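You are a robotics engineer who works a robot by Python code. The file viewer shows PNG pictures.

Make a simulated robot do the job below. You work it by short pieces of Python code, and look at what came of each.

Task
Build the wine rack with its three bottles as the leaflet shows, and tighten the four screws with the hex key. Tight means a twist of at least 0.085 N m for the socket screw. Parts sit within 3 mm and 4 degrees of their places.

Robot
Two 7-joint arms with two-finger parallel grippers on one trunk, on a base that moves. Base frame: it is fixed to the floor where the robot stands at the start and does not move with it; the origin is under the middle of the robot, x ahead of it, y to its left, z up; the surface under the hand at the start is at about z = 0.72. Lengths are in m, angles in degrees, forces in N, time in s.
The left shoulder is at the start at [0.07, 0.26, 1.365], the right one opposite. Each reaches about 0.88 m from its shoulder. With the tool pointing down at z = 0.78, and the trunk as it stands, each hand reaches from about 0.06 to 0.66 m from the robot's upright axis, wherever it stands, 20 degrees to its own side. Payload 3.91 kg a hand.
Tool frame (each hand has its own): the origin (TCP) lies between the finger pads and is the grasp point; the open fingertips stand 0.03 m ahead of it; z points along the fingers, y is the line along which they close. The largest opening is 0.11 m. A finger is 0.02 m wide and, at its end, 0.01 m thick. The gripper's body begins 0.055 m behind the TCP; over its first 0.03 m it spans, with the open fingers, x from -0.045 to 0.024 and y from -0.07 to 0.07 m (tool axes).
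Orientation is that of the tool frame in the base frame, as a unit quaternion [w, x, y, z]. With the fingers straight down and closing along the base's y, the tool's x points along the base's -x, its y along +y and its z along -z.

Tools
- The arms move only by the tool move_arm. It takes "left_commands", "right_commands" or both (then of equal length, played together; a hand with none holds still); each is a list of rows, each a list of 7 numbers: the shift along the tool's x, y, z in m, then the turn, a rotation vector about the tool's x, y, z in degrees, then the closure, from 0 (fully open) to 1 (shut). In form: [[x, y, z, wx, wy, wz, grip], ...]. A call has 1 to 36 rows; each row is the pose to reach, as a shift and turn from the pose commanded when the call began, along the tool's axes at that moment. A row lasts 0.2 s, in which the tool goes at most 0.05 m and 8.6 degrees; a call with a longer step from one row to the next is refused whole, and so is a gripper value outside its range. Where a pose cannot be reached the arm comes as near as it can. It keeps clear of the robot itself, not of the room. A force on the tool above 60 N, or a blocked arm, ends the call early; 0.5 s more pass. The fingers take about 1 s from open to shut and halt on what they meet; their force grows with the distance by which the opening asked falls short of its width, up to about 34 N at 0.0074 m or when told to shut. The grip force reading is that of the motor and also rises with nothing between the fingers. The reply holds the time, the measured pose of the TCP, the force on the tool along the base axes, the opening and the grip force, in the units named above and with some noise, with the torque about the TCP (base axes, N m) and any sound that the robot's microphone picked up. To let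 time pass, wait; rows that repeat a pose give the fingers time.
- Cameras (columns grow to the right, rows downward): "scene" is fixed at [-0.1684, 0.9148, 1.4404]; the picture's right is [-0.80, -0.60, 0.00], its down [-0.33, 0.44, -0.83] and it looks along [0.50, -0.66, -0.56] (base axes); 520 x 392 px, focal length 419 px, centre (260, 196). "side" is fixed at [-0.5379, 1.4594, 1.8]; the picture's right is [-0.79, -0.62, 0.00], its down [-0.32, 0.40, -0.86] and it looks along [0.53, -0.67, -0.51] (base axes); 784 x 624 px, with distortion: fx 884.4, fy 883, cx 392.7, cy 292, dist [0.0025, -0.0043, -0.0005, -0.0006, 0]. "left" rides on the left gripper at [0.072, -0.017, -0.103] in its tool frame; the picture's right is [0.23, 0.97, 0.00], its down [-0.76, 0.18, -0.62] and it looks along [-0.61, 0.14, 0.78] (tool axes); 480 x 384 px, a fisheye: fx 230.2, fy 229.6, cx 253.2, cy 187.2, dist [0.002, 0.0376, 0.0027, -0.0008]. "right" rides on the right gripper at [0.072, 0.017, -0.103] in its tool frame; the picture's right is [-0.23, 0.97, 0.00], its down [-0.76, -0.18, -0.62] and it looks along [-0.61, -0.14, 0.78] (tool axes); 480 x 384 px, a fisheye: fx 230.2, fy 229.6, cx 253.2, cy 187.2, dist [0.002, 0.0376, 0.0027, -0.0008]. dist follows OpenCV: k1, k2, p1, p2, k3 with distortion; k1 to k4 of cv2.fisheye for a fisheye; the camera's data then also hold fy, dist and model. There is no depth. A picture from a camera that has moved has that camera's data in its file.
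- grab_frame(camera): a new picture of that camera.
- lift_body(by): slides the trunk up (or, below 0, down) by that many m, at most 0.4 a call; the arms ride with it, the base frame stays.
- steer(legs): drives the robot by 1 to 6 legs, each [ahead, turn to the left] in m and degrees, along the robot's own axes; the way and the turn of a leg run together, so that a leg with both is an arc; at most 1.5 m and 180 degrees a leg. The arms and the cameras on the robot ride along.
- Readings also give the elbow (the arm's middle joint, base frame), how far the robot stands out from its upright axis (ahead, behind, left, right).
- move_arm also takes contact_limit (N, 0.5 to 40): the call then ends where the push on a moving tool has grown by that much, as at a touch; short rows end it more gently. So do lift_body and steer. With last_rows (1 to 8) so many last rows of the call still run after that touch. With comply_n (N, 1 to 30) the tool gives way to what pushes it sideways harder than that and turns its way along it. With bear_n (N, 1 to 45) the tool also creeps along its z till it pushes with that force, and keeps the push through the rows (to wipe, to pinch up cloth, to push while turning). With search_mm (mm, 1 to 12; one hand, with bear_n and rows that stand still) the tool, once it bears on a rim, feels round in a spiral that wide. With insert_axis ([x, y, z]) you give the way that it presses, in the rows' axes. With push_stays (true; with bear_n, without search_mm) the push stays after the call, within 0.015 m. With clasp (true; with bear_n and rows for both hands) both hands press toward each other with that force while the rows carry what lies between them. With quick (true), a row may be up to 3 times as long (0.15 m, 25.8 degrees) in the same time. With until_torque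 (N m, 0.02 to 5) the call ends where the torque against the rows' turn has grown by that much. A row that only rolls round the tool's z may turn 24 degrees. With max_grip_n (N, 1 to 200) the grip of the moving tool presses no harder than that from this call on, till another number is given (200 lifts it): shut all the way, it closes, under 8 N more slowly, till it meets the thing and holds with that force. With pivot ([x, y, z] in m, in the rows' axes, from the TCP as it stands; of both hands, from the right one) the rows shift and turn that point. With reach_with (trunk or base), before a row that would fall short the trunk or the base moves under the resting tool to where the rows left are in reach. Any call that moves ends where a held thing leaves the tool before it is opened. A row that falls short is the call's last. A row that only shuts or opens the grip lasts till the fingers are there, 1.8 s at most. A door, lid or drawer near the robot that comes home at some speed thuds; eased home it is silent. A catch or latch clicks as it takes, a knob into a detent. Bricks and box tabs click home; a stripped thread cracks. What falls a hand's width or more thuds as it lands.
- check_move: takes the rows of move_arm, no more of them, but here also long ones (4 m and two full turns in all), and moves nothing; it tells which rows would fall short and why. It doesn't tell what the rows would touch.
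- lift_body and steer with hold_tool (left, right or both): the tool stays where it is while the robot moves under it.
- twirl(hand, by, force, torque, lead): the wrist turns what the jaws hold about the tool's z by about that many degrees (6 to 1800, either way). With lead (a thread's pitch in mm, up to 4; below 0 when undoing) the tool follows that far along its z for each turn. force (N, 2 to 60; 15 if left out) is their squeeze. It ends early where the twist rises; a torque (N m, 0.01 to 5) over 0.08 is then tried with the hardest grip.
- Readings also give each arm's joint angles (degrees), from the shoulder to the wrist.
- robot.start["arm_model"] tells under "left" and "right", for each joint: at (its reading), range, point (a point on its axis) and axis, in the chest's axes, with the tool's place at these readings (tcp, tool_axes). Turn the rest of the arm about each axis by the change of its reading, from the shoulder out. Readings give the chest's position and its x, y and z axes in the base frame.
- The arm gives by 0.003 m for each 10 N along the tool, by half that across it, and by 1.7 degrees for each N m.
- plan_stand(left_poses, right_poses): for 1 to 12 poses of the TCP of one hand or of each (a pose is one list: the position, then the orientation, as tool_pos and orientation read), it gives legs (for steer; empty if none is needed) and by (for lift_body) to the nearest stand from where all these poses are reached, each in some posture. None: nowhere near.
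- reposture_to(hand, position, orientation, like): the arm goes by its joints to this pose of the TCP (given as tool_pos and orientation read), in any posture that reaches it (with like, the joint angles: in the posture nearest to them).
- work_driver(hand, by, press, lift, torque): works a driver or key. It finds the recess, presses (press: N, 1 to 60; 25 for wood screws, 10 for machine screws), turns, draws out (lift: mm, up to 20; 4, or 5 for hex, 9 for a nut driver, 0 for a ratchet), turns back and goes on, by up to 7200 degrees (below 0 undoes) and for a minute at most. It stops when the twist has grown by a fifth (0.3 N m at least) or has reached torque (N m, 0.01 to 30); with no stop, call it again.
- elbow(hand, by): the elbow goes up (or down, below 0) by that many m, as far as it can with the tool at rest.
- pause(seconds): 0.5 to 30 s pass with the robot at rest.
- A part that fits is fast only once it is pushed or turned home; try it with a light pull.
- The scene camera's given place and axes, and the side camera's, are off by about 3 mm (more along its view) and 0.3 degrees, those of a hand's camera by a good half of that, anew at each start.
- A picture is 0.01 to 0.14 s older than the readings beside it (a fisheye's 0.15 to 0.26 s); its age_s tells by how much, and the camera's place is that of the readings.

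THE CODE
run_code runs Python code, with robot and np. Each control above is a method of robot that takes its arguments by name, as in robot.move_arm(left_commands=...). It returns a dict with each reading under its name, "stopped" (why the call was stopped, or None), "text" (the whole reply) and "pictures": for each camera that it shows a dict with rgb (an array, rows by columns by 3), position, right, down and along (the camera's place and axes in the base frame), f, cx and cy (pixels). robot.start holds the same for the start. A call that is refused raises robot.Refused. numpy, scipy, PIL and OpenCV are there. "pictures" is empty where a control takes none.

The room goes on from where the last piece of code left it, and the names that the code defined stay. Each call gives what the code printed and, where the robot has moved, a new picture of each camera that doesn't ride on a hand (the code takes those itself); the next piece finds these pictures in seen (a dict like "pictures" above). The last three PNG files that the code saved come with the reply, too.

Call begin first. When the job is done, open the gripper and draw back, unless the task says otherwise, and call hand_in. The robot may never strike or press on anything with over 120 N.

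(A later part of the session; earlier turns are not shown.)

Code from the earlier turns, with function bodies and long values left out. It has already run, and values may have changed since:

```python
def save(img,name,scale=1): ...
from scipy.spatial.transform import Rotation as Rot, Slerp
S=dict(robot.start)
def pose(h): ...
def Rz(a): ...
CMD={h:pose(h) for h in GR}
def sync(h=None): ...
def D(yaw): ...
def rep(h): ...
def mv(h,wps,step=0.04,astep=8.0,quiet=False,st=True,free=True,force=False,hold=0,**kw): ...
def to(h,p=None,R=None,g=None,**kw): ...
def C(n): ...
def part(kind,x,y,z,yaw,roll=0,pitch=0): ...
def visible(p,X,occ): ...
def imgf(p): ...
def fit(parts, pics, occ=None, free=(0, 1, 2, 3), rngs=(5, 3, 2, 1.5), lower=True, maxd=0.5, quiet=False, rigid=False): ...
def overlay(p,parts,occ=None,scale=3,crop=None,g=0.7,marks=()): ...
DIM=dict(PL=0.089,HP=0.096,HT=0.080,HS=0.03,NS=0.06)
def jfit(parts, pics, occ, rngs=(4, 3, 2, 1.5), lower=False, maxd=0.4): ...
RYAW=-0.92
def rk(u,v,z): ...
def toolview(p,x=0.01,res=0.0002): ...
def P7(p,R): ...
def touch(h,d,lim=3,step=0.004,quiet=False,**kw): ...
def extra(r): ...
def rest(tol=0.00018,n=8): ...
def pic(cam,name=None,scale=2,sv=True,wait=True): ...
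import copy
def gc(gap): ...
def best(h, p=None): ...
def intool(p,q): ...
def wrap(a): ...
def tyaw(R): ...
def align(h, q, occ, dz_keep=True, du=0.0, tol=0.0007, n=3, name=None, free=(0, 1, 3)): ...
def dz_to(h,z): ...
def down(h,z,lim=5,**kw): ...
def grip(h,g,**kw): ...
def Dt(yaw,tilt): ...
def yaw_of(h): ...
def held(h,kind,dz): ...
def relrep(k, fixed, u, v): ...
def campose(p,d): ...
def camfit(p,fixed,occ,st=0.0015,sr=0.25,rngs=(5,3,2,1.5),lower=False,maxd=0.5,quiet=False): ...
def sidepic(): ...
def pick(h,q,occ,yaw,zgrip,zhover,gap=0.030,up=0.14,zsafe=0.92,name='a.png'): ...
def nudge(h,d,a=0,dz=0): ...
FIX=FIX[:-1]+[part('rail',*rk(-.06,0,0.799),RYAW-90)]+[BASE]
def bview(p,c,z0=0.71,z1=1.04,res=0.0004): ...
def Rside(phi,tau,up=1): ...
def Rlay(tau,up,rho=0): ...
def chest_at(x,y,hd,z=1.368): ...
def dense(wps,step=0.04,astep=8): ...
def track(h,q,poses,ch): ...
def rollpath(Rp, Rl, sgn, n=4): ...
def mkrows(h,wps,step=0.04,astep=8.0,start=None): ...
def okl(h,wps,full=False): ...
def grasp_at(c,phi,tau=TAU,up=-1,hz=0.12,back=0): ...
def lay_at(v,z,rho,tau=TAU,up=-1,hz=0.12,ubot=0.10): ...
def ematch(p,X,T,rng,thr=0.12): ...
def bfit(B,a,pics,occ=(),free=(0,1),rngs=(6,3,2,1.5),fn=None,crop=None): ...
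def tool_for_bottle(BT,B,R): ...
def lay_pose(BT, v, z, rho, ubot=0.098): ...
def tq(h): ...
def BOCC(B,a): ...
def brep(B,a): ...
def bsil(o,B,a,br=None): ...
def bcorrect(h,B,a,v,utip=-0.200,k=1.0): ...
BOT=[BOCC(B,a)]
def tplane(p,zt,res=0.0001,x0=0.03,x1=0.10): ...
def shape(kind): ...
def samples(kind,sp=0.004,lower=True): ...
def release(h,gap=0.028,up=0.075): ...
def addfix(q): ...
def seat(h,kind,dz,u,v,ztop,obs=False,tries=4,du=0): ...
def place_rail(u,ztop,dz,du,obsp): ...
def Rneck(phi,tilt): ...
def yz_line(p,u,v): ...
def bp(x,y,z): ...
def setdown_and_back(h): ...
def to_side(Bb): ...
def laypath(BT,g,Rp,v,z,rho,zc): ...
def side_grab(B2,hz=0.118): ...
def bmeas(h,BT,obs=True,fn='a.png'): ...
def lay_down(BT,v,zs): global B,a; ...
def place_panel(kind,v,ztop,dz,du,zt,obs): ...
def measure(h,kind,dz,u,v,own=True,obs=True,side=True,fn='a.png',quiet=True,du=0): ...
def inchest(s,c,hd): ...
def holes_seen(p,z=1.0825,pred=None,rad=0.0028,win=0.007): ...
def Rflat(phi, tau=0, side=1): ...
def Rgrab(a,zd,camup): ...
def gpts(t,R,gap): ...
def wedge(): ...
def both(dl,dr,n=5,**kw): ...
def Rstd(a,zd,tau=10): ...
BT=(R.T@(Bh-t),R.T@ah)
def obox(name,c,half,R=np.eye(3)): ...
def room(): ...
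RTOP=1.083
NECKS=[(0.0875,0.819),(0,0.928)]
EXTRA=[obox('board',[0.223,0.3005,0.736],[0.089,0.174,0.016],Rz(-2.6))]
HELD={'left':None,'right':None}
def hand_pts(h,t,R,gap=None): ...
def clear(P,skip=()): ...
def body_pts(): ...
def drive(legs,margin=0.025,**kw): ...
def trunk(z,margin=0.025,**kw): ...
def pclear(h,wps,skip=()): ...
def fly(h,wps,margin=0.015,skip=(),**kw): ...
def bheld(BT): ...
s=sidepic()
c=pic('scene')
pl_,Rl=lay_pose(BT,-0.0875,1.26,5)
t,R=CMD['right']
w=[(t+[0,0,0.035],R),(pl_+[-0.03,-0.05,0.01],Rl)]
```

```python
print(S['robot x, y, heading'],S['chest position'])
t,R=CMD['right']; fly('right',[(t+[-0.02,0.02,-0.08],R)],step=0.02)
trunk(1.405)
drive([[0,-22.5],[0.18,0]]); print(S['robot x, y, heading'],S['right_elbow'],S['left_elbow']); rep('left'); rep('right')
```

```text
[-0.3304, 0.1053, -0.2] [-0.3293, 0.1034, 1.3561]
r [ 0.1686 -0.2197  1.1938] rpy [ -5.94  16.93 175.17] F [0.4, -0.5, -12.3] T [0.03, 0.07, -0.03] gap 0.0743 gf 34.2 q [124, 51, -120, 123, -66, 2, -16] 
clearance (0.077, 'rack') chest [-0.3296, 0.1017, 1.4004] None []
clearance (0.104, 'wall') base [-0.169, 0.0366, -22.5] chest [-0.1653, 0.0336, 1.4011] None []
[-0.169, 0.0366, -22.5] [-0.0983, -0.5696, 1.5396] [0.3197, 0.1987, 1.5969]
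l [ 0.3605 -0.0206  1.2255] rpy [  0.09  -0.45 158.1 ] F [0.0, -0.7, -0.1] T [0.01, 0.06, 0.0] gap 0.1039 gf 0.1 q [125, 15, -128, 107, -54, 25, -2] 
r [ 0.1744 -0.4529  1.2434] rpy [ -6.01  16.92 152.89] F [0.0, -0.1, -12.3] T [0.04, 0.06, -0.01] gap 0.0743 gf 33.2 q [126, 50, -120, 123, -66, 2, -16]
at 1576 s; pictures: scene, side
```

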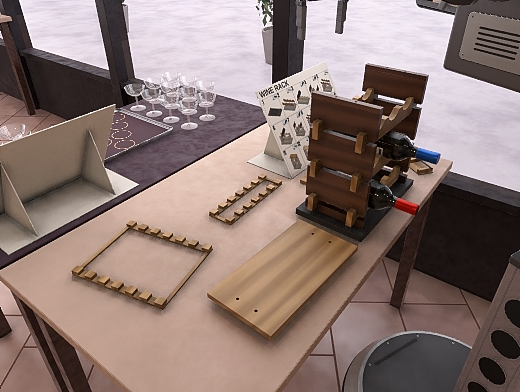

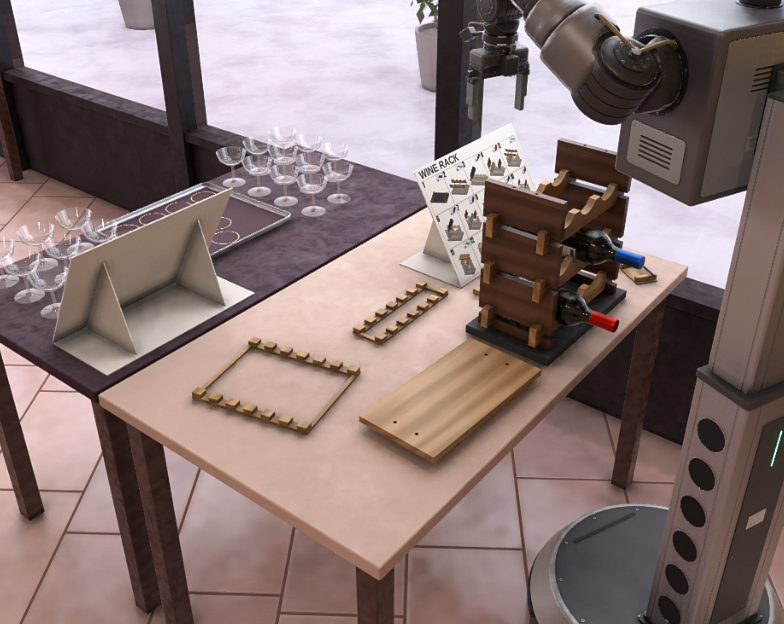

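```python
fly('left',[([0.25,-0.06,1.20],D(-180.9),gc(0.028))])
s=sidepic(); pl=camfit(pic('left'),FIX,FIX+BOT)
K=copy.deepcopy(FIX); fit(K,[s],K+BOT,free=(0,1,3),maxd=3,rigid=True)
K=copy.deepcopy(FIX); fit(K[2:],[s,pl],K+BOT,free=(0,1,2,3),maxd=3)
for v,z in NECKS:
    B_,a_=bfit(rk(0.0985,v,z),Rz(RYAW)@[-1,0,0],[s],FIX,free=(0,1,2)); brep(B_,a_)
overlay(s,FIX,FIX+BOT,scale=4,crop=(450,120,690,380)).save('a.png'); overlay(pl,FIX,FIX+BOT,scale=2.5).save('b.png')
```

```text
l [ 0.2507 -0.0618  1.1989] rpy [  0.     0.   178.85] F [-0.2, 0.1, 0.3] T [0.02, -0.02, 0.04] gap 0.0282 gf 0.0 q [121, 7, -118, 119, -55, 16, 41] 
cam moved mm [-1.1 -0.4  0.5] deg [-0.08 -0.15 -0.02] n 885 med 0.37
strip [ 0.2442  0.0423  0.769  -0.6262  0.      0.    ] n 2131 med 0.32 moved [1.35 1.23 0.   0.29 0.   0.  ]
rail [  0.3022  -0.1038   0.7989 -90.6571   0.       0.    ] n 103 med 0.17 moved [ 0.87  1.04 -0.12  0.26  0.    0.  ]
rail [  0.1824  -0.104    0.7984 -90.8733   0.       0.    ] n 232 med 0.32 moved [ 1.11 -1.04 -0.64  0.05  0.    0.  ]
panel [ 0.2438  0.0415  0.8783 -0.1544  0.      0.    ] n 257 med 0.25 moved [ 0.13  0.41 -0.7   0.77  0.    0.  ]
panel [ 0.2394 -0.2486  0.8809 -0.937   0.      0.    ] n 180 med 0.24 moved [ 0.38  0.3   1.89 -0.02  0.    0.  ]
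rail [  0.3039  -0.1043   0.9075 -90.618    0.       0.    ] n 153 med 0.28 moved [ 2.61  0.54 -1.47  0.3   0.    0.  ]
rail [  0.1821  -0.1026   0.9088 -90.8854   0.       0.    ] n 296 med 0.28 moved [ 0.79  0.35 -0.24  0.03  0.    0.  ]
panel [ 0.2453  0.0407  0.9876 -0.5853  0.      0.    ] n 265 med 0.20 moved [ 1.72 -0.36 -0.94  0.33  0.    0.  ]
panel [ 0.2396 -0.248   0.9892 -1.7401  0.      0.    ] n 252 med 0.38 moved [ 0.67  0.9   0.65 -0.82  0.    0.  ]
rail [  0.3031  -0.1041   1.0186 -90.8195   0.       0.    ] n 284 med 0.35 moved [1.85 0.76 0.14 0.1  0.   0.  ]
rail [  0.1827  -0.1015   1.0194 -90.8634   0.       0.    ] n 405 med 0.31 moved [1.37 1.48 0.88 0.06 0.   0.  ]
tpanel [ 0.2399 -0.2472  1.0837 -1.4355  0.      0.    ] n 341 med 0.45 moved [ 0.9   1.7   1.18 -0.52  0.    0.  ]
tpanel [ 0.2441  0.0415  1.0815 -0.595   0.      0.    ] n 369 med 0.25 moved [ 0.43  0.44 -1.05  0.33  0.    0.  ]
(0.208, 0.358, 0.018) [ 0.2412 -0.103   0.7428 -0.7149  0.      0.    ] n 358 med 0.17 moved [-0.12  0.92  0.79  0.21  0.    0.  ]
bottle [ 0.3388 -0.0137  0.8216] [-0.9999  0.0161  0.    ] r 0.0360 n 69 med 0.08
  rack frame: bottom u 0.0960 tip u -0.2020 | at the middle v 0.0917 z 0.8216 | yaw -0.00 pitch 0.00
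bottle [ 0.3442 -0.1153  0.9216] [-0.9999  0.0161  0.    ] r 0.0360 n 76 med 0.16
  rack frame: bottom u 0.1030 tip u -0.1950 | at the middle v -0.0097 z 0.9216 | yaw -0.00 pitch 0.00
at 1579 s; pictures: scene, side, a.png, b.png
```

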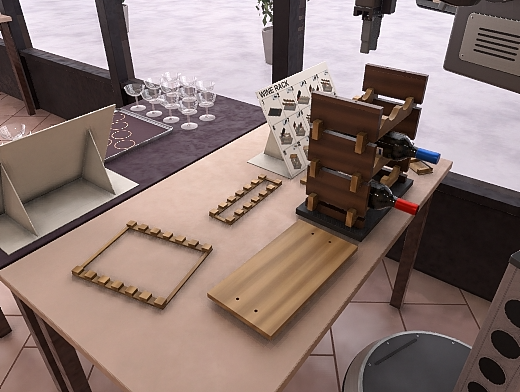

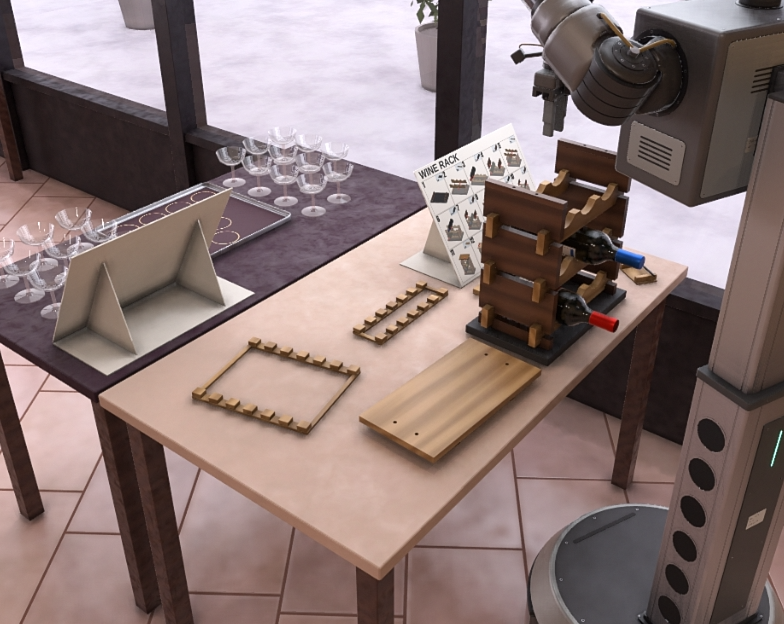

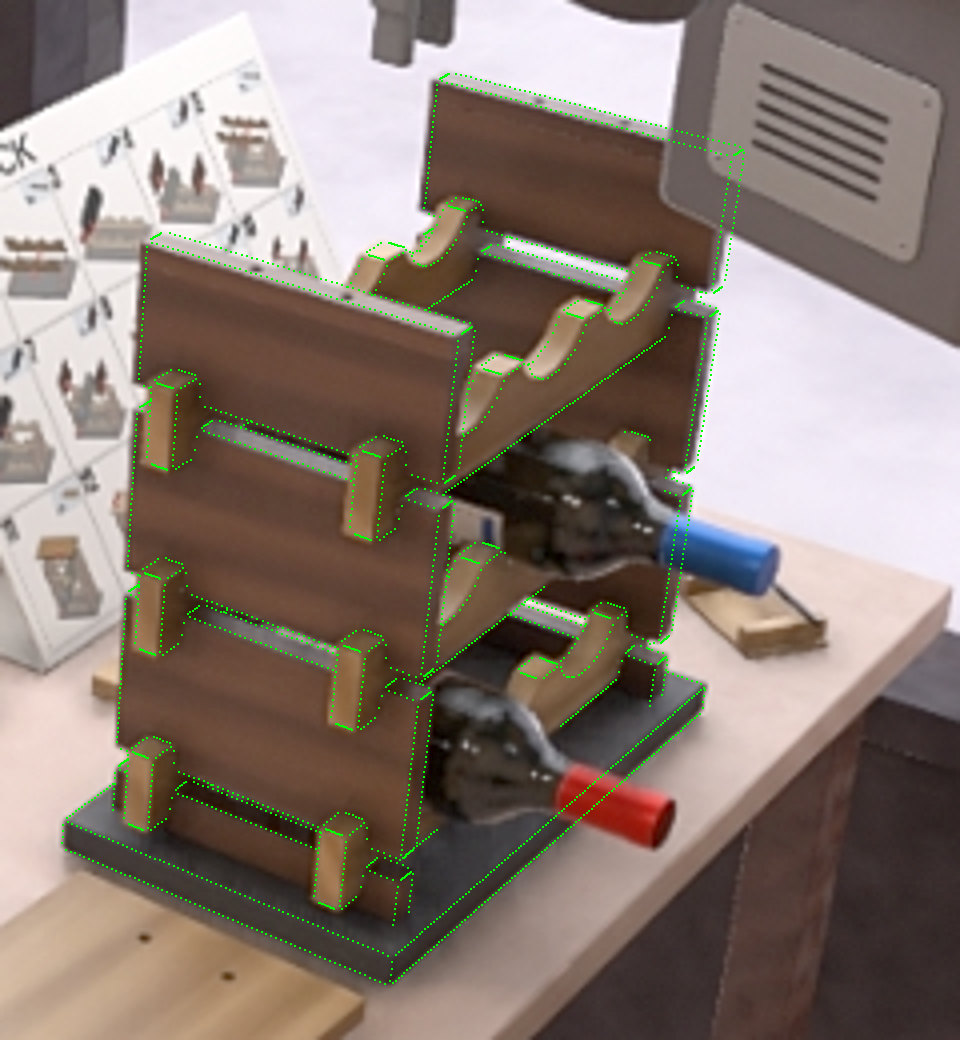

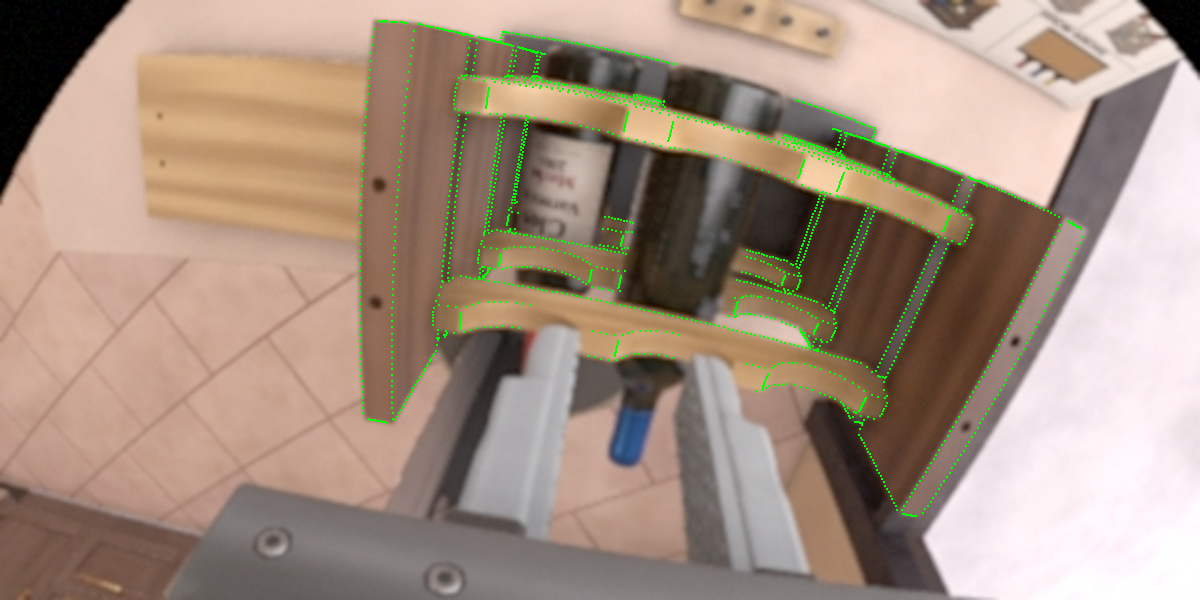

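```python
for v,z in NECKS:
    B_,a_=bfit(rk(0.0985,v,z),Rz(RYAW)@[-1,0,0],[s,pl],FIX,free=(0,)); brep(B_,a_)
TPR,TPL=FIX[12],FIX[13]
print(okl('left',[(rk(0,-0.145,1.15),D(-180.9)),(rk(0,-0.145,1.09),D(-180.9))]))
fly('left',[(rk(0,-0.145,1.16),D(-180.9)),(rk(0,-0.145,1.135),D(-180.9))],margin=0.005)
p,k=align('left',TPR,FIX+BOT,tol=0.001)
overlay(p,[k],scale=2).save('a.png'); holes_seen(camfit(p,FIX,FIX+BOT))
```

```text
bottle [ 0.3457 -0.018   0.819 ] [-0.9999  0.0161  0.    ] r 0.0360 n 139 med 0.32
  rack frame: bottom u 0.1030 tip u -0.1950 | at the middle v 0.0876 z 0.8190 | yaw -0.00 pitch 0.00
bottle [ 0.3409 -0.1055  0.928 ] [-0.9999  0.0161  0.    ] r 0.0360 n 206 med 0.34
  rack frame: bottom u 0.0996 tip u -0.1984 | at the middle v 0.0000 z 0.9280 | yaw -0.00 pitch 0.00
6 rows: every row is in reach
l [ 0.2419 -0.2505  1.1366] rpy [  0.     0.   178.85] F [0.1, -0.1, -0.5] T [-0.03, -0.01, -0.02] gap 0.0282 gf 0.0 q [109, -21, -120, 76, -58, 26, 30] 
 align: part [ 0.2413 -0.2485  1.0825 -1.089 ] off mm [-1.  4.] deg 0.05
 align: part [ 0.2405 -0.2488  1.0825 -1.1298] off mm [ 0.1 -0.4] deg -0.03
cam moved mm [ 0.3 -1.   0.7] deg [ 0.37  0.13 -0.12] n 819 med 0.29
  hole 2 off mm [ 1.02 -0.28] dist 0.16
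  hole 3 off mm [ 1.4  -0.03] dist 0.19
at 1586 s; pictures: scene, side, a.png
```

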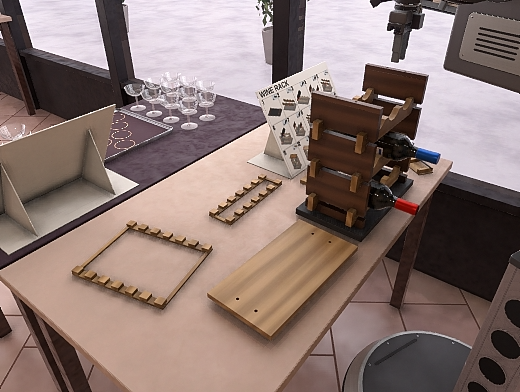

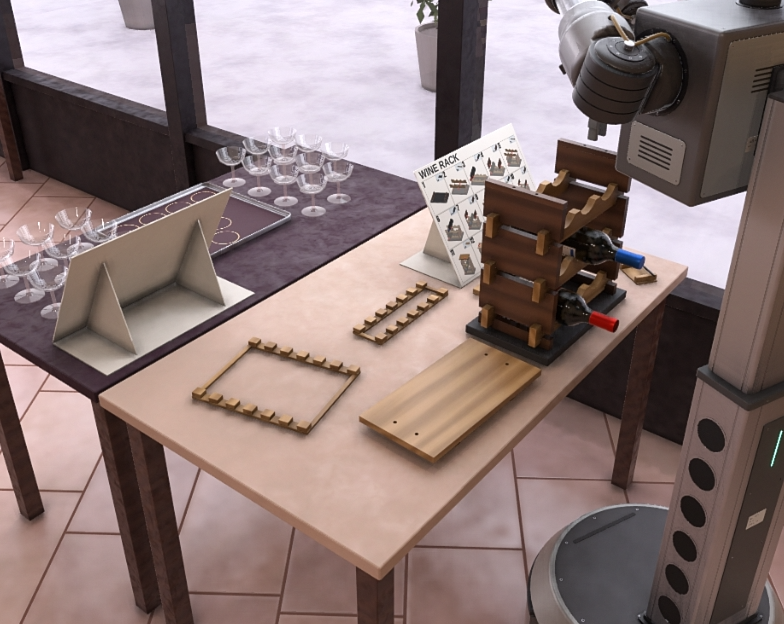

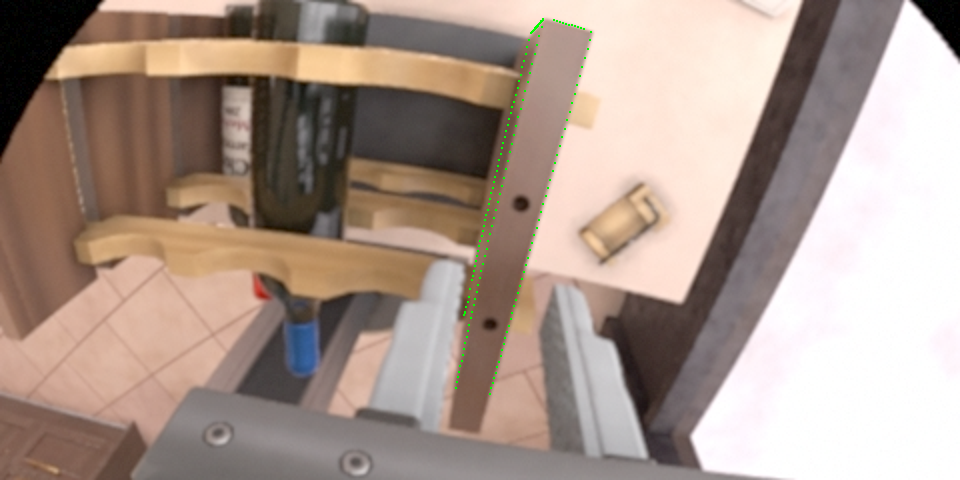

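```python
def take_off(h='left',zg=1.0905):
    if down(h,zg,quiet=True): raise RuntimeError('touched on the way down')
    grip(h,1); zg=pose(h)[0][2]
    assert 0.012<S[h+'_finger_gap']<0.018
    p0,R=CMD[h]; mv(h,[(p0+[0,0,0.025],R)],step=0.004,contact_limit=8,free=False)
    if S['stopped']: raise RuntimeError('held back on lifting')
    return p0,R
p0,R=take_off()
to('left',p0+[0,0,0.11],step=0.025)
FIX.pop(12); print(len(FIX))
print(okl('left',[([0.40,0.0,1.20],D(-180.9)),([0.42,0.20,1.15],D(-135)),([0.42,0.20,0.85],D(-90))]))
print(DIM if 'DIM' in globals() else '', samples('tpanel',0.003)[0].min(0),samples('tpanel',0.003)[0].max(0))
```

```text
l [ 0.2387 -0.2449  1.0893] rpy [  0.     0.   179.31] F [-0.6, -2.2, -0.7] T [-0.1, 0.07, -0.02] gap 0.0157 gf 33.9 q [101, -20, -119, 75, -60, 18, 28] 
l [ 0.2393 -0.2441  1.1154] rpy [ -0.23  -0.12 179.43] F [0.7, -0.4, -0.7] T [0.0, 0.04, -0.03] gap 0.0157 gf 34.1 q [104, -19, -117, 76, -62, 20, 28] 
l [ 0.2396 -0.2438  1.2013] rpy [ -0.23  -0.12 179.43] F [0.0, -0.5, -2.0] T [0.01, -0.03, -0.03] gap 0.0157 gf 34.3 q [113, -17, -111, 77, -67, 27, 28] 
14
18 rows: every row is in reach
{'PL': 0.089, 'HP': 0.096, 'HT': 0.08, 'HS': 0.03, 'NS': 0.06} [-0.089  -0.0078 -0.08  ] [0.089  0.0078 0.    ]
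at 1598 s; pictures: scene, side
```

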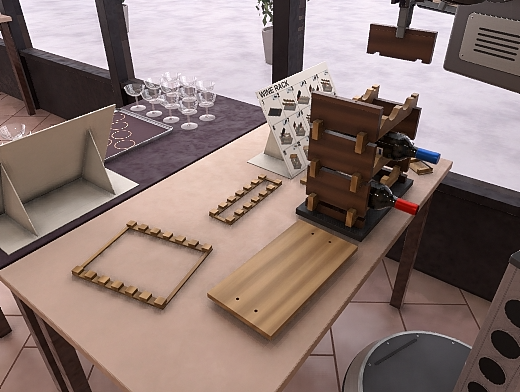

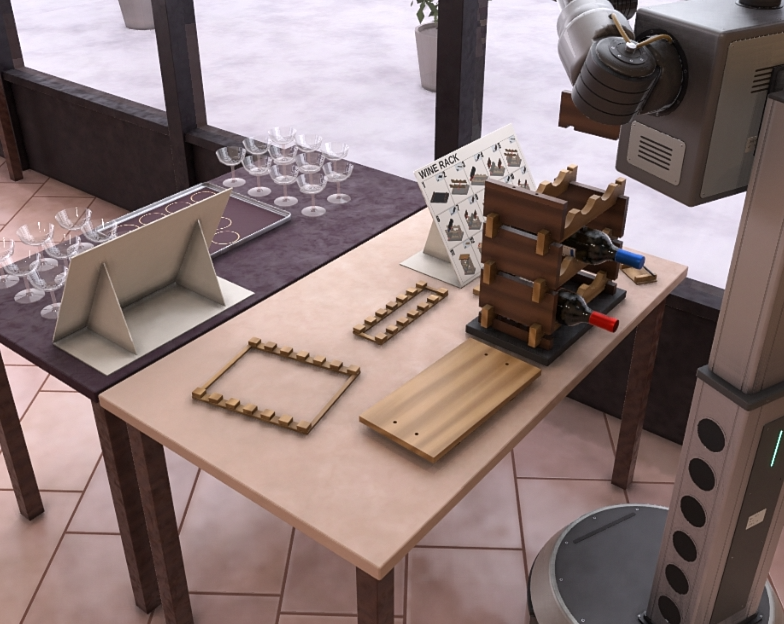

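```python
HELD['left']=np.array([[x,0,z,0.012] for x in(-0.08,-0.04,0,0.04,0.08) for z in(0.02,0.078)])
def stand(x,y):
    t,R=CMD['left']
    fly('left',[([0.36,max(0.0,t[1]),t[2]],D(-180.9)),([x,y,1.16],D(-135)),([x,y,0.95],D(-90))],quiet=True)
    sync('left'); to('left',[x,y,0.83],D(-90),quiet=True)
    st=touch('left',[0,0,-0.032],lim=4,step=0.002); assert st
    release('left'); HELD['left']=None; rep('left')
stand(0.42,0.20)
p=pic('left'); save(p['rgb'],'a.png',2)
```

```text
Traceback (most recent call last):
  File "code125", line 8, in <module>
    stand(0.42,0.20)
    ~~~~~^^^^^^^^^^^
  File "code125", line 4, in stand
    fly('left',[([0.36,max(0.0,t[1]),t[2]],D(-180.9)),([x,y,1.16],D(-135)),([x,y,0.95],D(-90))],quiet=True)
    ~~~^^^^^^^^^^^^^^^^^^^^^^^^^^^^^^^^^^^^^^^^^^^^^^^^^^^^^^^^^^^^^^^^^^^^^^^^^^^^^^^^^^^^^^^^^^^^^^^^^^^^
  File "code114", line 54, in fly
    if c[0]<margin: raise RuntimeError('NOT MOVED, clearance %s'%(c,))
                    ^^^^^^^^^^^^^^^^^^^^^^^^^^^^^^^^^^^^^^^^^^^^^^^^^^
RuntimeError: NOT MOVED, clearance (0.006, 'rack')
at 1598 s; pictures: none, as the robot has not moved
```

```python
def stand(x,y):
    t,R=CMD['left']
    fly('left',[([0.38,max(0.0,t[1]),t[2]],D(-180.9)),([x,y,t[2]],D(-135)),([x,y,0.95],D(-90))],quiet=True)
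    sync('left'); to('left',[x,y,0.83],D(-90),quiet=True)
    st=touch('left',[0,0,-0.032],lim=4,step=0.002); assert st
    release('left'); HELD['left']=None; rep('left')
stand(0.42,0.20)
p=pic('left'); save(p['rgb'],'a.png',2)
```

```text
! stopped in row 14 (left hand): the force on the tool changed by as much as was asked; the commanded pose now lies on the row's line, as far along as the tool got []
touch [0.4211 0.2007 0.8076] [0.7, 0.9, -1.1] -> l [0.4209 0.2005 0.8077] rpy [  0.     0.   -90.16] F [-0.5, 0.4, -0.5] T [0.0, 0.03, 0.0] gap 0.0157 gf 34.0 q [65, 36, -120, 70, -41, -6, 59] 
l [0.421  0.2005 0.8072] rpy [ -0.08   0.08 -90.16] F [-0.1, 0.6, -0.6] T [-0.02, 0.05, -0.03] gap 0.0274 gf 0.2 q [65, 36, -120, 70, -41, -5, 59] 
l [0.4205 0.2009 0.8838] rpy [ -0.08   0.08 -90.16] F [-0.3, 0.8, 0.2] T [0.03, 0.03, -0.01] gap 0.0274 gf 0.0 q [73, 43, -117, 85, -50, -9, 64]
at 1617 s; pictures: scene, side, a.png
```

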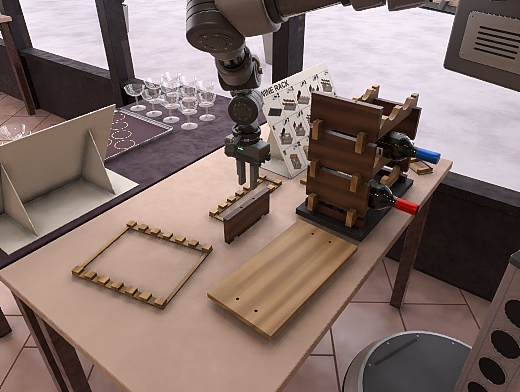

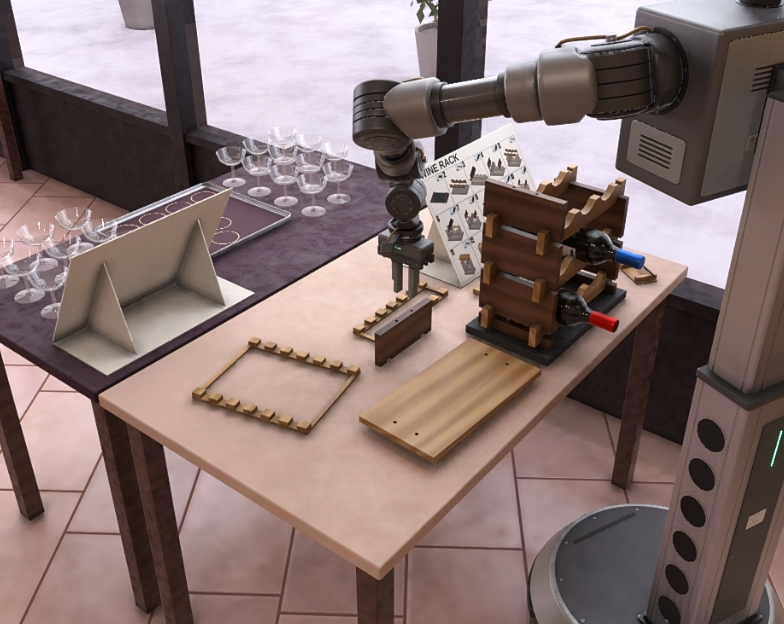

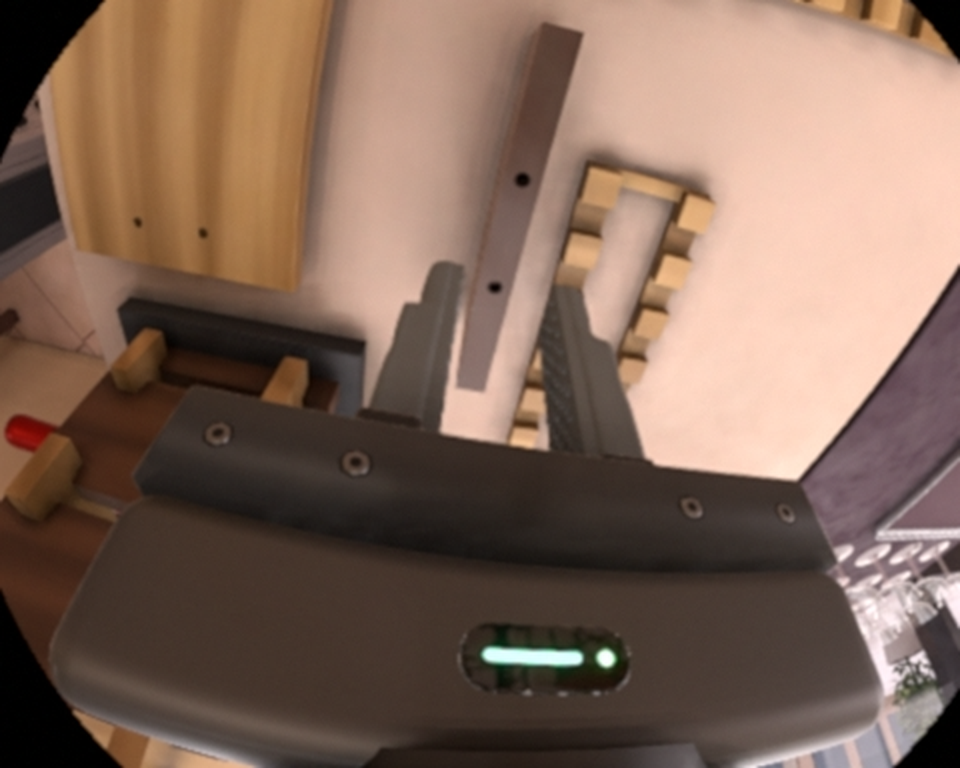

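```python
ST1=part('tpanel',0.421,0.2005,0.80,-90.1); fit([ST1],[p],free=(0,1,3),lower=False)
EXTRA.append(obox('st1',[0.421,0.2,0.76],[0.008,0.09,0.04]))
fly('left',[([0.42,0.2,1.16],D(-120)),(rk(0.03,0.16,1.16),D(-180.9)),(rk(0,0.145,1.135),D(-180.9))],margin=0.005)
p,k=align('left',TPL,FIX+BOT,tol=0.001); holes_seen(camfit(p,FIX,FIX+BOT)); overlay(p,[k],scale=2).save('a.png')
p0,R=take_off()
to('left',p0+[0,0,0.06],step=0.025); FIX.pop(12); print([q['kind'] for q in FIX[-3:]]); RTOP=1.02
HELD['left']=np.array([[x,0,z,0.012] for x in(-0.08,-0.04,0,0.04,0.08) for z in(0.02,0.078)])
```

```text
tpanel [  0.4204   0.2003   0.8    -90.2106   0.       0.    ] n 103 med 0.09 moved [-0.63 -0.19  0.   -0.11  0.    0.  ]
l [0.2429 0.0394 1.134 ] rpy [  0.23   0.12 179.31] F [0.1, -0.3, -0.1] T [-0.02, 0.0, -0.03] gap 0.0274 gf 0.1 q [105, 22, -113, 134, -68, -2, 41] 
 align: part [ 0.2446  0.0416  1.0825 -0.7048] off mm [0.7 3.4] deg -0.03
 align: part [ 0.2447  0.0424  1.0825 -0.6513] off mm [-0.2  0.5] deg -0.02
cam moved mm [ 0.7 -2.   1.3] deg [ 0.15  0.05 -0.25] n 870 med 0.28
  hole 0 off mm [ 0.93 -0.17] dist 0.16
  hole 1 off mm [ 0.95 -0.11] dist 0.18
l [0.2433 0.0426 1.0908] rpy [  0.11   0.23 179.31] F [0.0, -0.1, -0.8] T [-0.02, 0.0, -0.03] gap 0.0155 gf 33.9 q [99, 22, -115, 132, -68, -8, 39] 
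l [0.2446 0.044  1.1167] rpy [  0.11   0.23 179.31] F [-0.7, -0.4, -0.9] T [0.02, -0.02, -0.04] gap 0.0155 gf 33.8 q [102, 22, -113, 134, -69, -4, 40] 
l [0.2434 0.0434 1.1499] rpy [  0.11   0.23 179.31] F [-1.1, -1.0, -1.6] T [0.01, -0.03, 0.01] gap 0.0155 gf 33.6 q [108, 22, -111, 136, -68, 2, 42] 
['rail', 'rail', (0.208, 0.358, 0.018)]
at 1635 s; pictures: scene, side, a.png
```

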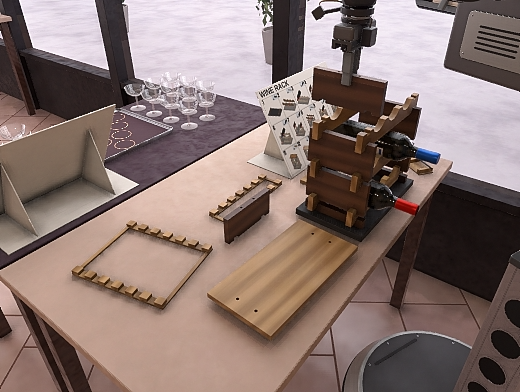

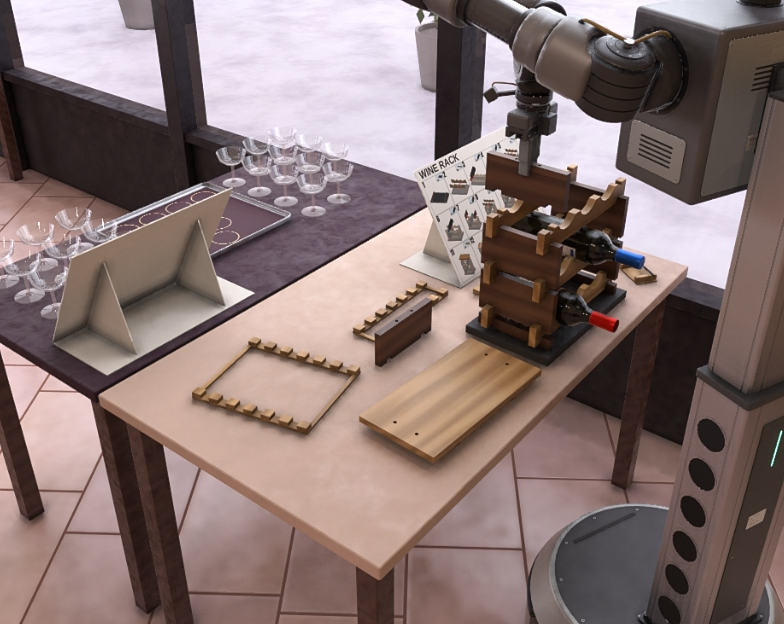

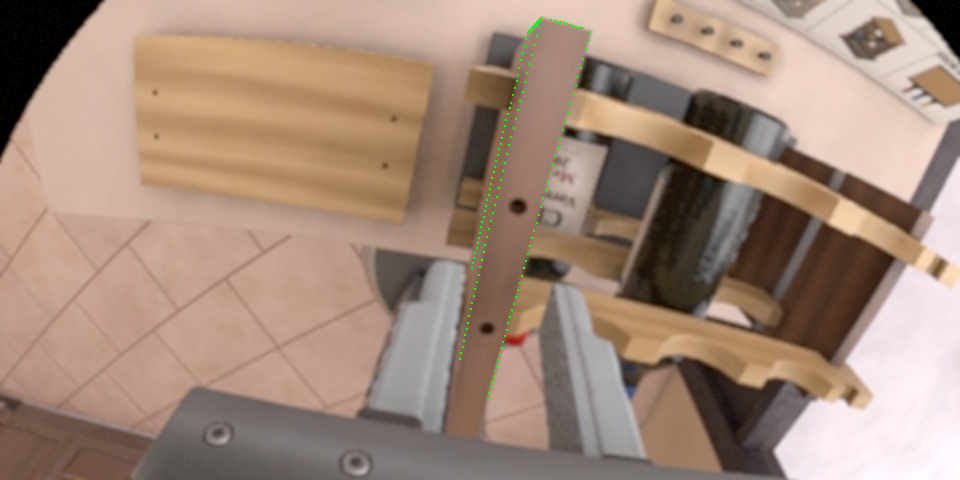

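```python
t,R=CMD['left']
fly('left',[([0.34,0.2,t[2]],D(-160)),([0.365,0.21,1.05],D(-110)),([0.365,0.21,0.95],D(-90))],quiet=True)
sync('left'); to('left',[0.365,0.21,0.83],D(-90),quiet=True)
st=touch('left',[0,0,-0.032],lim=4,step=0.002); assert st
release('left'); HELD['left']=None; rep('left')
p=pic('left'); ST2=part('tpanel',0.365,0.21,0.80,-90.1); fit([ST2,ST1],[p],free=(0,1,3),lower=False)
EXTRA.append(obox('st2',[0.365,0.21,0.76],[0.008,0.09,0.04]))
overlay(p,[ST1,ST2],scale=2).save('a.png')
for P_,R_ in[([0.10,0.13,0.90],Dt(-80,60)),([0.06,0.10,0.92],Dt(-100,50)),([0.10,0.16,0.88],Dt(-90,50))]:
    w=[([0.25,0.25,0.95],D(-90)),(P_,R_)]; print(pclear('left',w),okl('left',w))
```

```text
! stopped in row 12 (left hand): the force on the tool changed by as much as was asked; the commanded pose now lies on the row's line, as far along as the tool got []
touch [0.3658 0.2127 0.8085] [-0.1, 0.2, -1.1] -> l [0.3638 0.2118 0.8077] rpy [ -0.08   0.08 -90.  ] F [-0.5, 0.7, -1.9] T [0.02, 0.0, -0.02] gap 0.0155 gf 33.9 q [65, 40, -124, 84, -38, -14, 65] 
l [0.3637 0.2121 0.8073] rpy [  0.16  -0.32 -90.  ] F [-0.9, 0.9, -0.2] T [0.0, 0.02, 0.02] gap 0.0275 gf 0.1 q [65, 41, -124, 84, -38, -14, 65] 
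l [0.3665 0.2133 0.8826] rpy [  0.16  -0.32 -90.  ] F [0.1, -0.1, -0.4] T [0.02, -0.02, 0.01] gap 0.0275 gf 0.1 q [74, 46, -123, 97, -46, -16, 70] 
tpanel [  0.3655   0.2122   0.8    -89.963    0.       0.    ] n 84 med 0.08 moved [0.5  2.16 0.   0.14 0.   0.  ]
tpanel [  0.4215   0.2004   0.8    -90.1306   0.       0.    ] n 82 med 0.18 moved [1.11 0.12 0.   0.08 0.   0.  ]
(0.029, 'rack') 11 rows: every row is in reach
(0.034, 'rack') 9 rows: every row is in reach
(0.057, 'st2') 9 rows: every row is in reach
at 1652 s; pictures: scene, side, a.png
```

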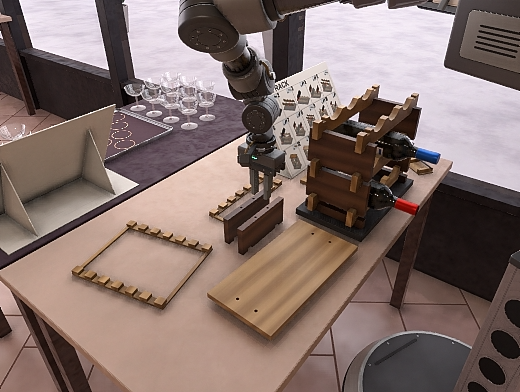

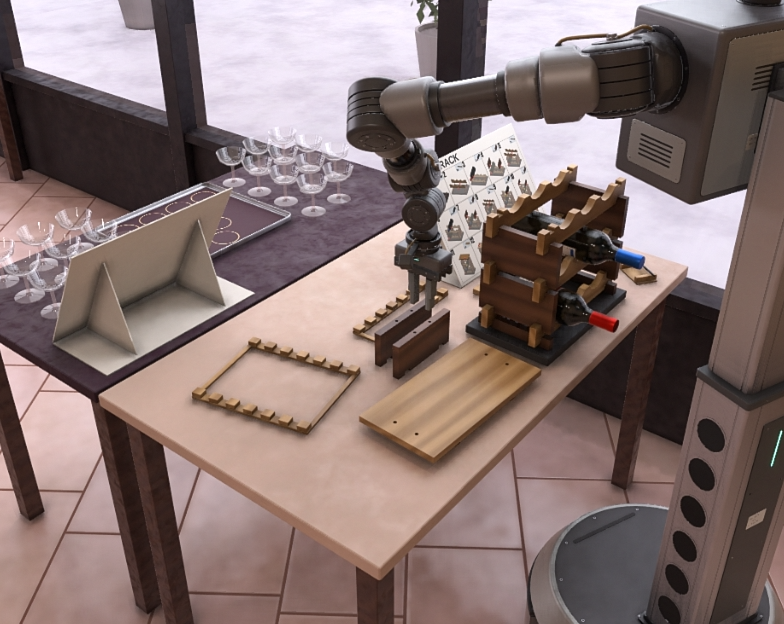

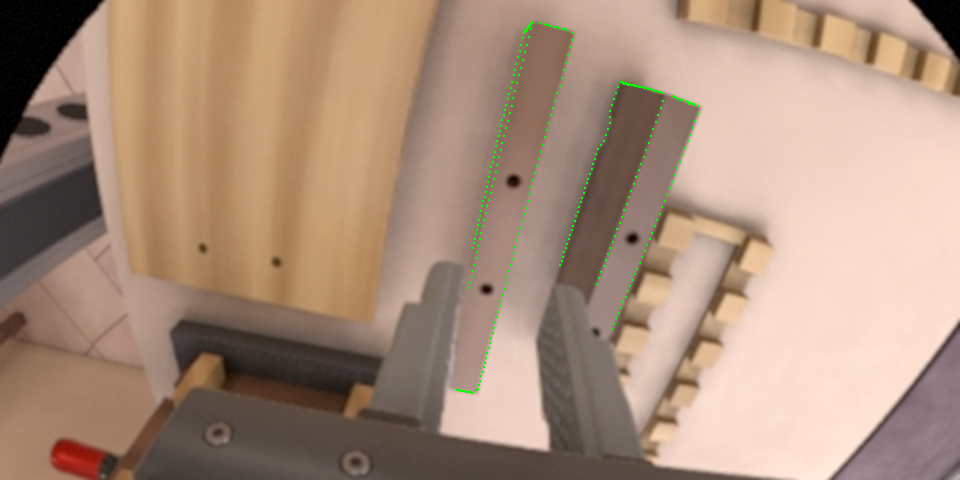

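```python
fly('left',[([0.30,0.25,0.96],D(-90),1),([0.08,0.14,0.92],Dt(-90,50),1)])
pl=camfit(pic('left'),FIX,FIX+BOT); s=sidepic()
for i,(v,z) in enumerate(NECKS):
    B_,a_=bfit(rk(0.0985,v,z),Rz(RYAW)@[-1,0,0],[s,pl],FIX,free=(0,),fn='ab'[i]+'.png'); brep(B_,a_)
overlay(pl,FIX,FIX+BOT,scale=2.5).save('c.png')
```

```text
l [0.0845 0.1399 0.9193] rpy [  0.28 -49.83 -90.22] F [-0.2, -0.2, 1.0] T [-0.01, 0.0, 0.01] gap 0.0 gf 26.0 q [29, 61, -120, 126, 28, -17, 18] 
cam moved mm [ 0.7 -1.3  1.6] deg [ 0.37 -0.03 -0.15] n 493 med 0.31
bottle [ 0.3403 -0.018   0.819 ] [-0.9999  0.0161  0.    ] r 0.0360 n 123 med 0.21
  rack frame: bottom u 0.0976 tip u -0.2004 | at the middle v 0.0875 z 0.8190 | yaw -0.00 pitch 0.00
bottle [ 0.3405 -0.1055  0.928 ] [-0.9999  0.0161  0.    ] r 0.0360 n 87 med 0.26
  rack frame: bottom u 0.0992 tip u -0.1988 | at the middle v 0.0000 z 0.9280 | yaw -0.00 pitch 0.00
at 1657 s; pictures: scene, side, a.png, b.png, c.png
```

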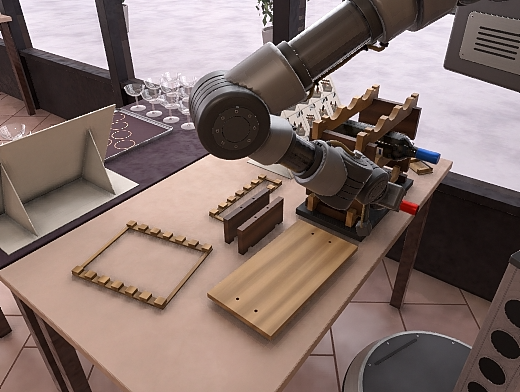

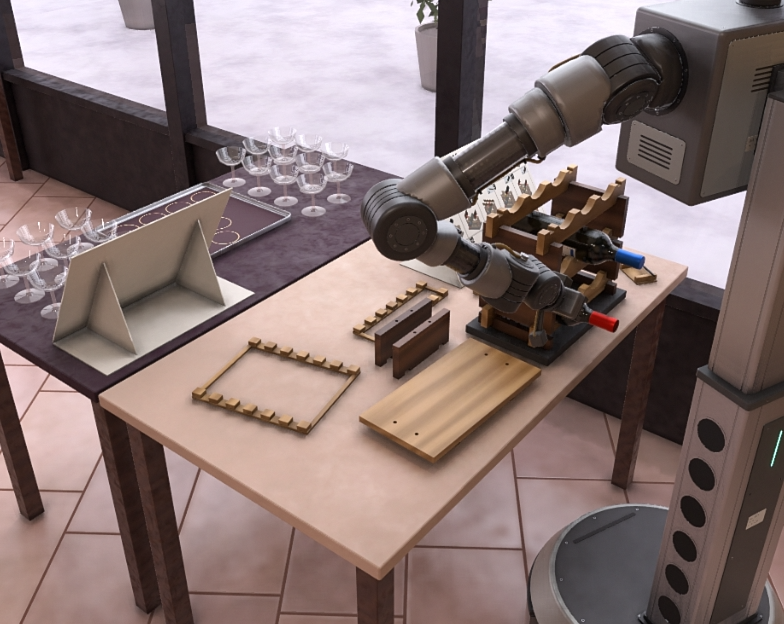

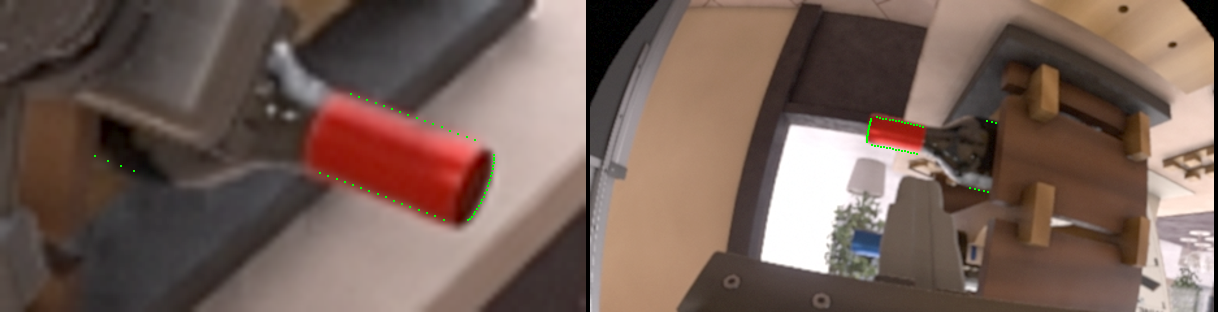

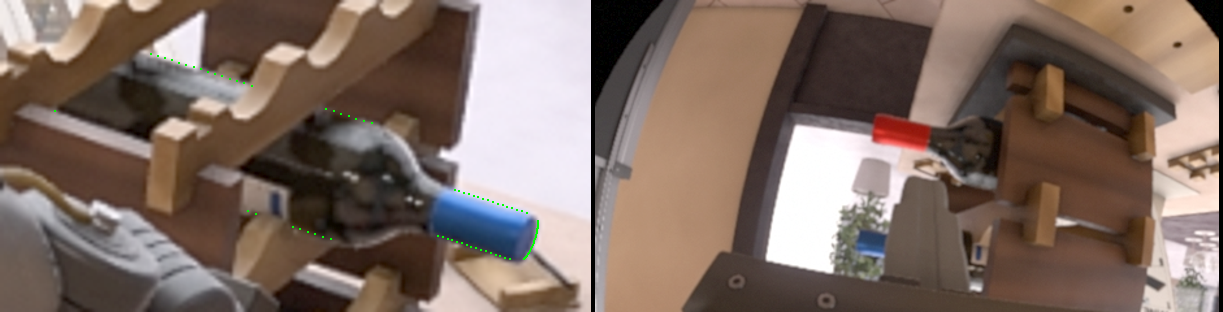

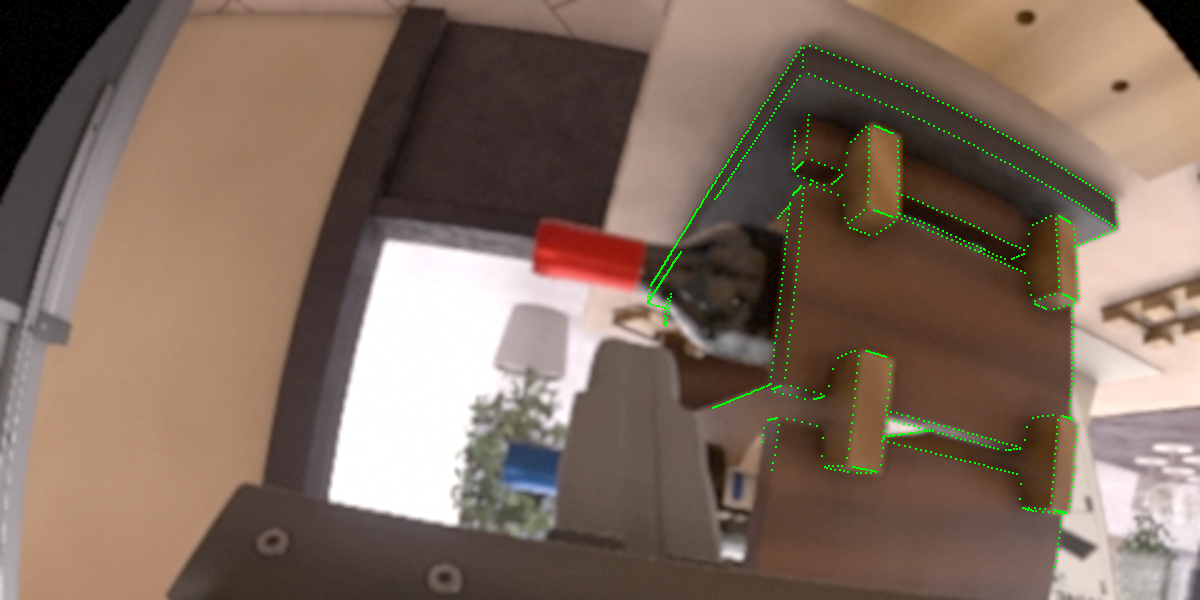

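```python
w=[([0.10,0.20,1.0],Dt(-90,45)),([0.19,0.12,1.12],Dt(-100,35)),([0.21,-0.02,1.11],Dt(-100,35))]
print(pclear('left',w),okl('left',w))
pl_,Rl=lay_pose(BT,-0.0875,1.038,5,ubot=0.0985)
w2=[(pl_+[0,0,0.16],Rl),(pl_+[0,0,0.06],Rl)]
print(pclear('right',w2),okl('right',w2+[(pl_,Rl)]))
fly('left',w); fly('right',w2,step=0.025,astep=5,margin=0.005)
B,a=bmeas('right',BT)
```

```text
(0.058, 'rack') 10 rows: left hand would fall short: row 4, 5, 6, 7, 8, 9, 10 (row 4: joint 4 at its end (1 is at the shoulder); short by 0.011 m and 1.0 degrees; another posture of the arm reaches the last pose; with reach_w
(0.036, 'rack') 10 rows: every row is in reach
Traceback (most recent call last):
  File "code130", line 6, in <module>
    fly('left',w); fly('right',w2,step=0.025,astep=5,margin=0.005)
    ~~~^^^^^^^^^^
  File "code114", line 55, in fly
    return mv(h,wps,**kw)
  File "code15", line 11, in mv
    if 'short' in c['text']: raise RuntimeError('NOT MOVED: '+c['text'])
                             ^^^^^^^^^^^^^^^^^^^^^^^^^^^^^^^^^^^^^^^^^^^
RuntimeError: NOT MOVED: left hand would fall short: row 4, 5, 6, 7, 8, 9, 10, 11, 12 (row 4: joint 4 at its end (1 is at the shoulder); short by 0.004 m and 0.0 degrees; another posture of the arm reaches the last pose; with reach_with the robot looks for a place from which the rows are in reach)
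at 1657 s; pictures: scene, side
```

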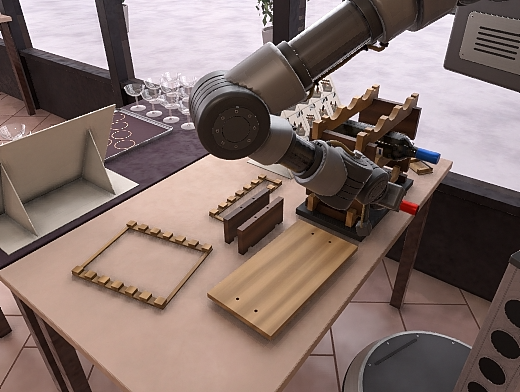

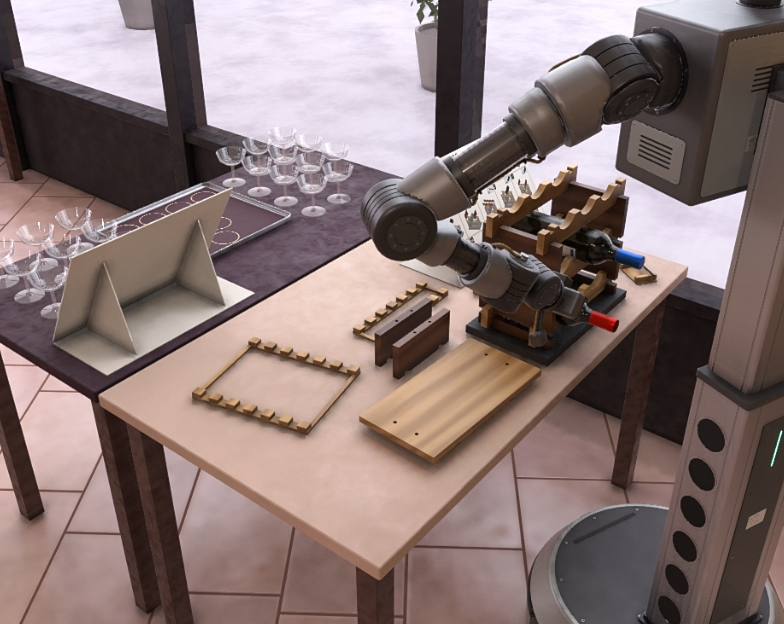

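```python
for xo,yo,tl in[(0.24,-0.02,35),(0.26,-0.02,30),(0.27,-0.01,30)]:
    w=[([0.14,0.19,0.93],Dt(-90,45)),([0.27,0.17,1.0],Dt(-100,35)),([0.28,0.12,1.10],Dt(-100,30)),([xo,yo,1.10],Dt(-100,tl))]
    print(pclear('left',w),okl('left',w))
    if 'every' in okl('left',w): break
fly('left',w); fly('right',w2,step=0.025,astep=5,margin=0.005)
B,a=bmeas('right',BT)
```

```text
(0.045, 'rack') 11 rows: every row is in reach
l [ 0.2403 -0.0221  1.0965] rpy [  0.   -35.12 -99.96] F [0.8, -0.1, 0.1] T [-0.01, -0.01, -0.03] gap 0.0 gf 26.3 q [84, 40, -106, 132, -42, -20, 91] 
r [ 0.2175 -0.187   1.1001] rpy [ -5.96  16.67 174.95] F [0.1, -0.7, -12.7] T [0.0, 0.03, 0.01] gap 0.0743 gf 34.0 q [102, 11, -116, 123, -58, -20, -1] 
bottle [ 0.3367 -0.1883  1.0977] [-0.9997  0.0213  0.0071] r 0.0360 n 104 med 0.08
  rack frame: bottom u 0.0967 tip u -0.2012 | at the middle v -0.0824 z 1.0984 | yaw -0.30 pitch 0.40
at 1668 s; pictures: scene, side, a.png
```

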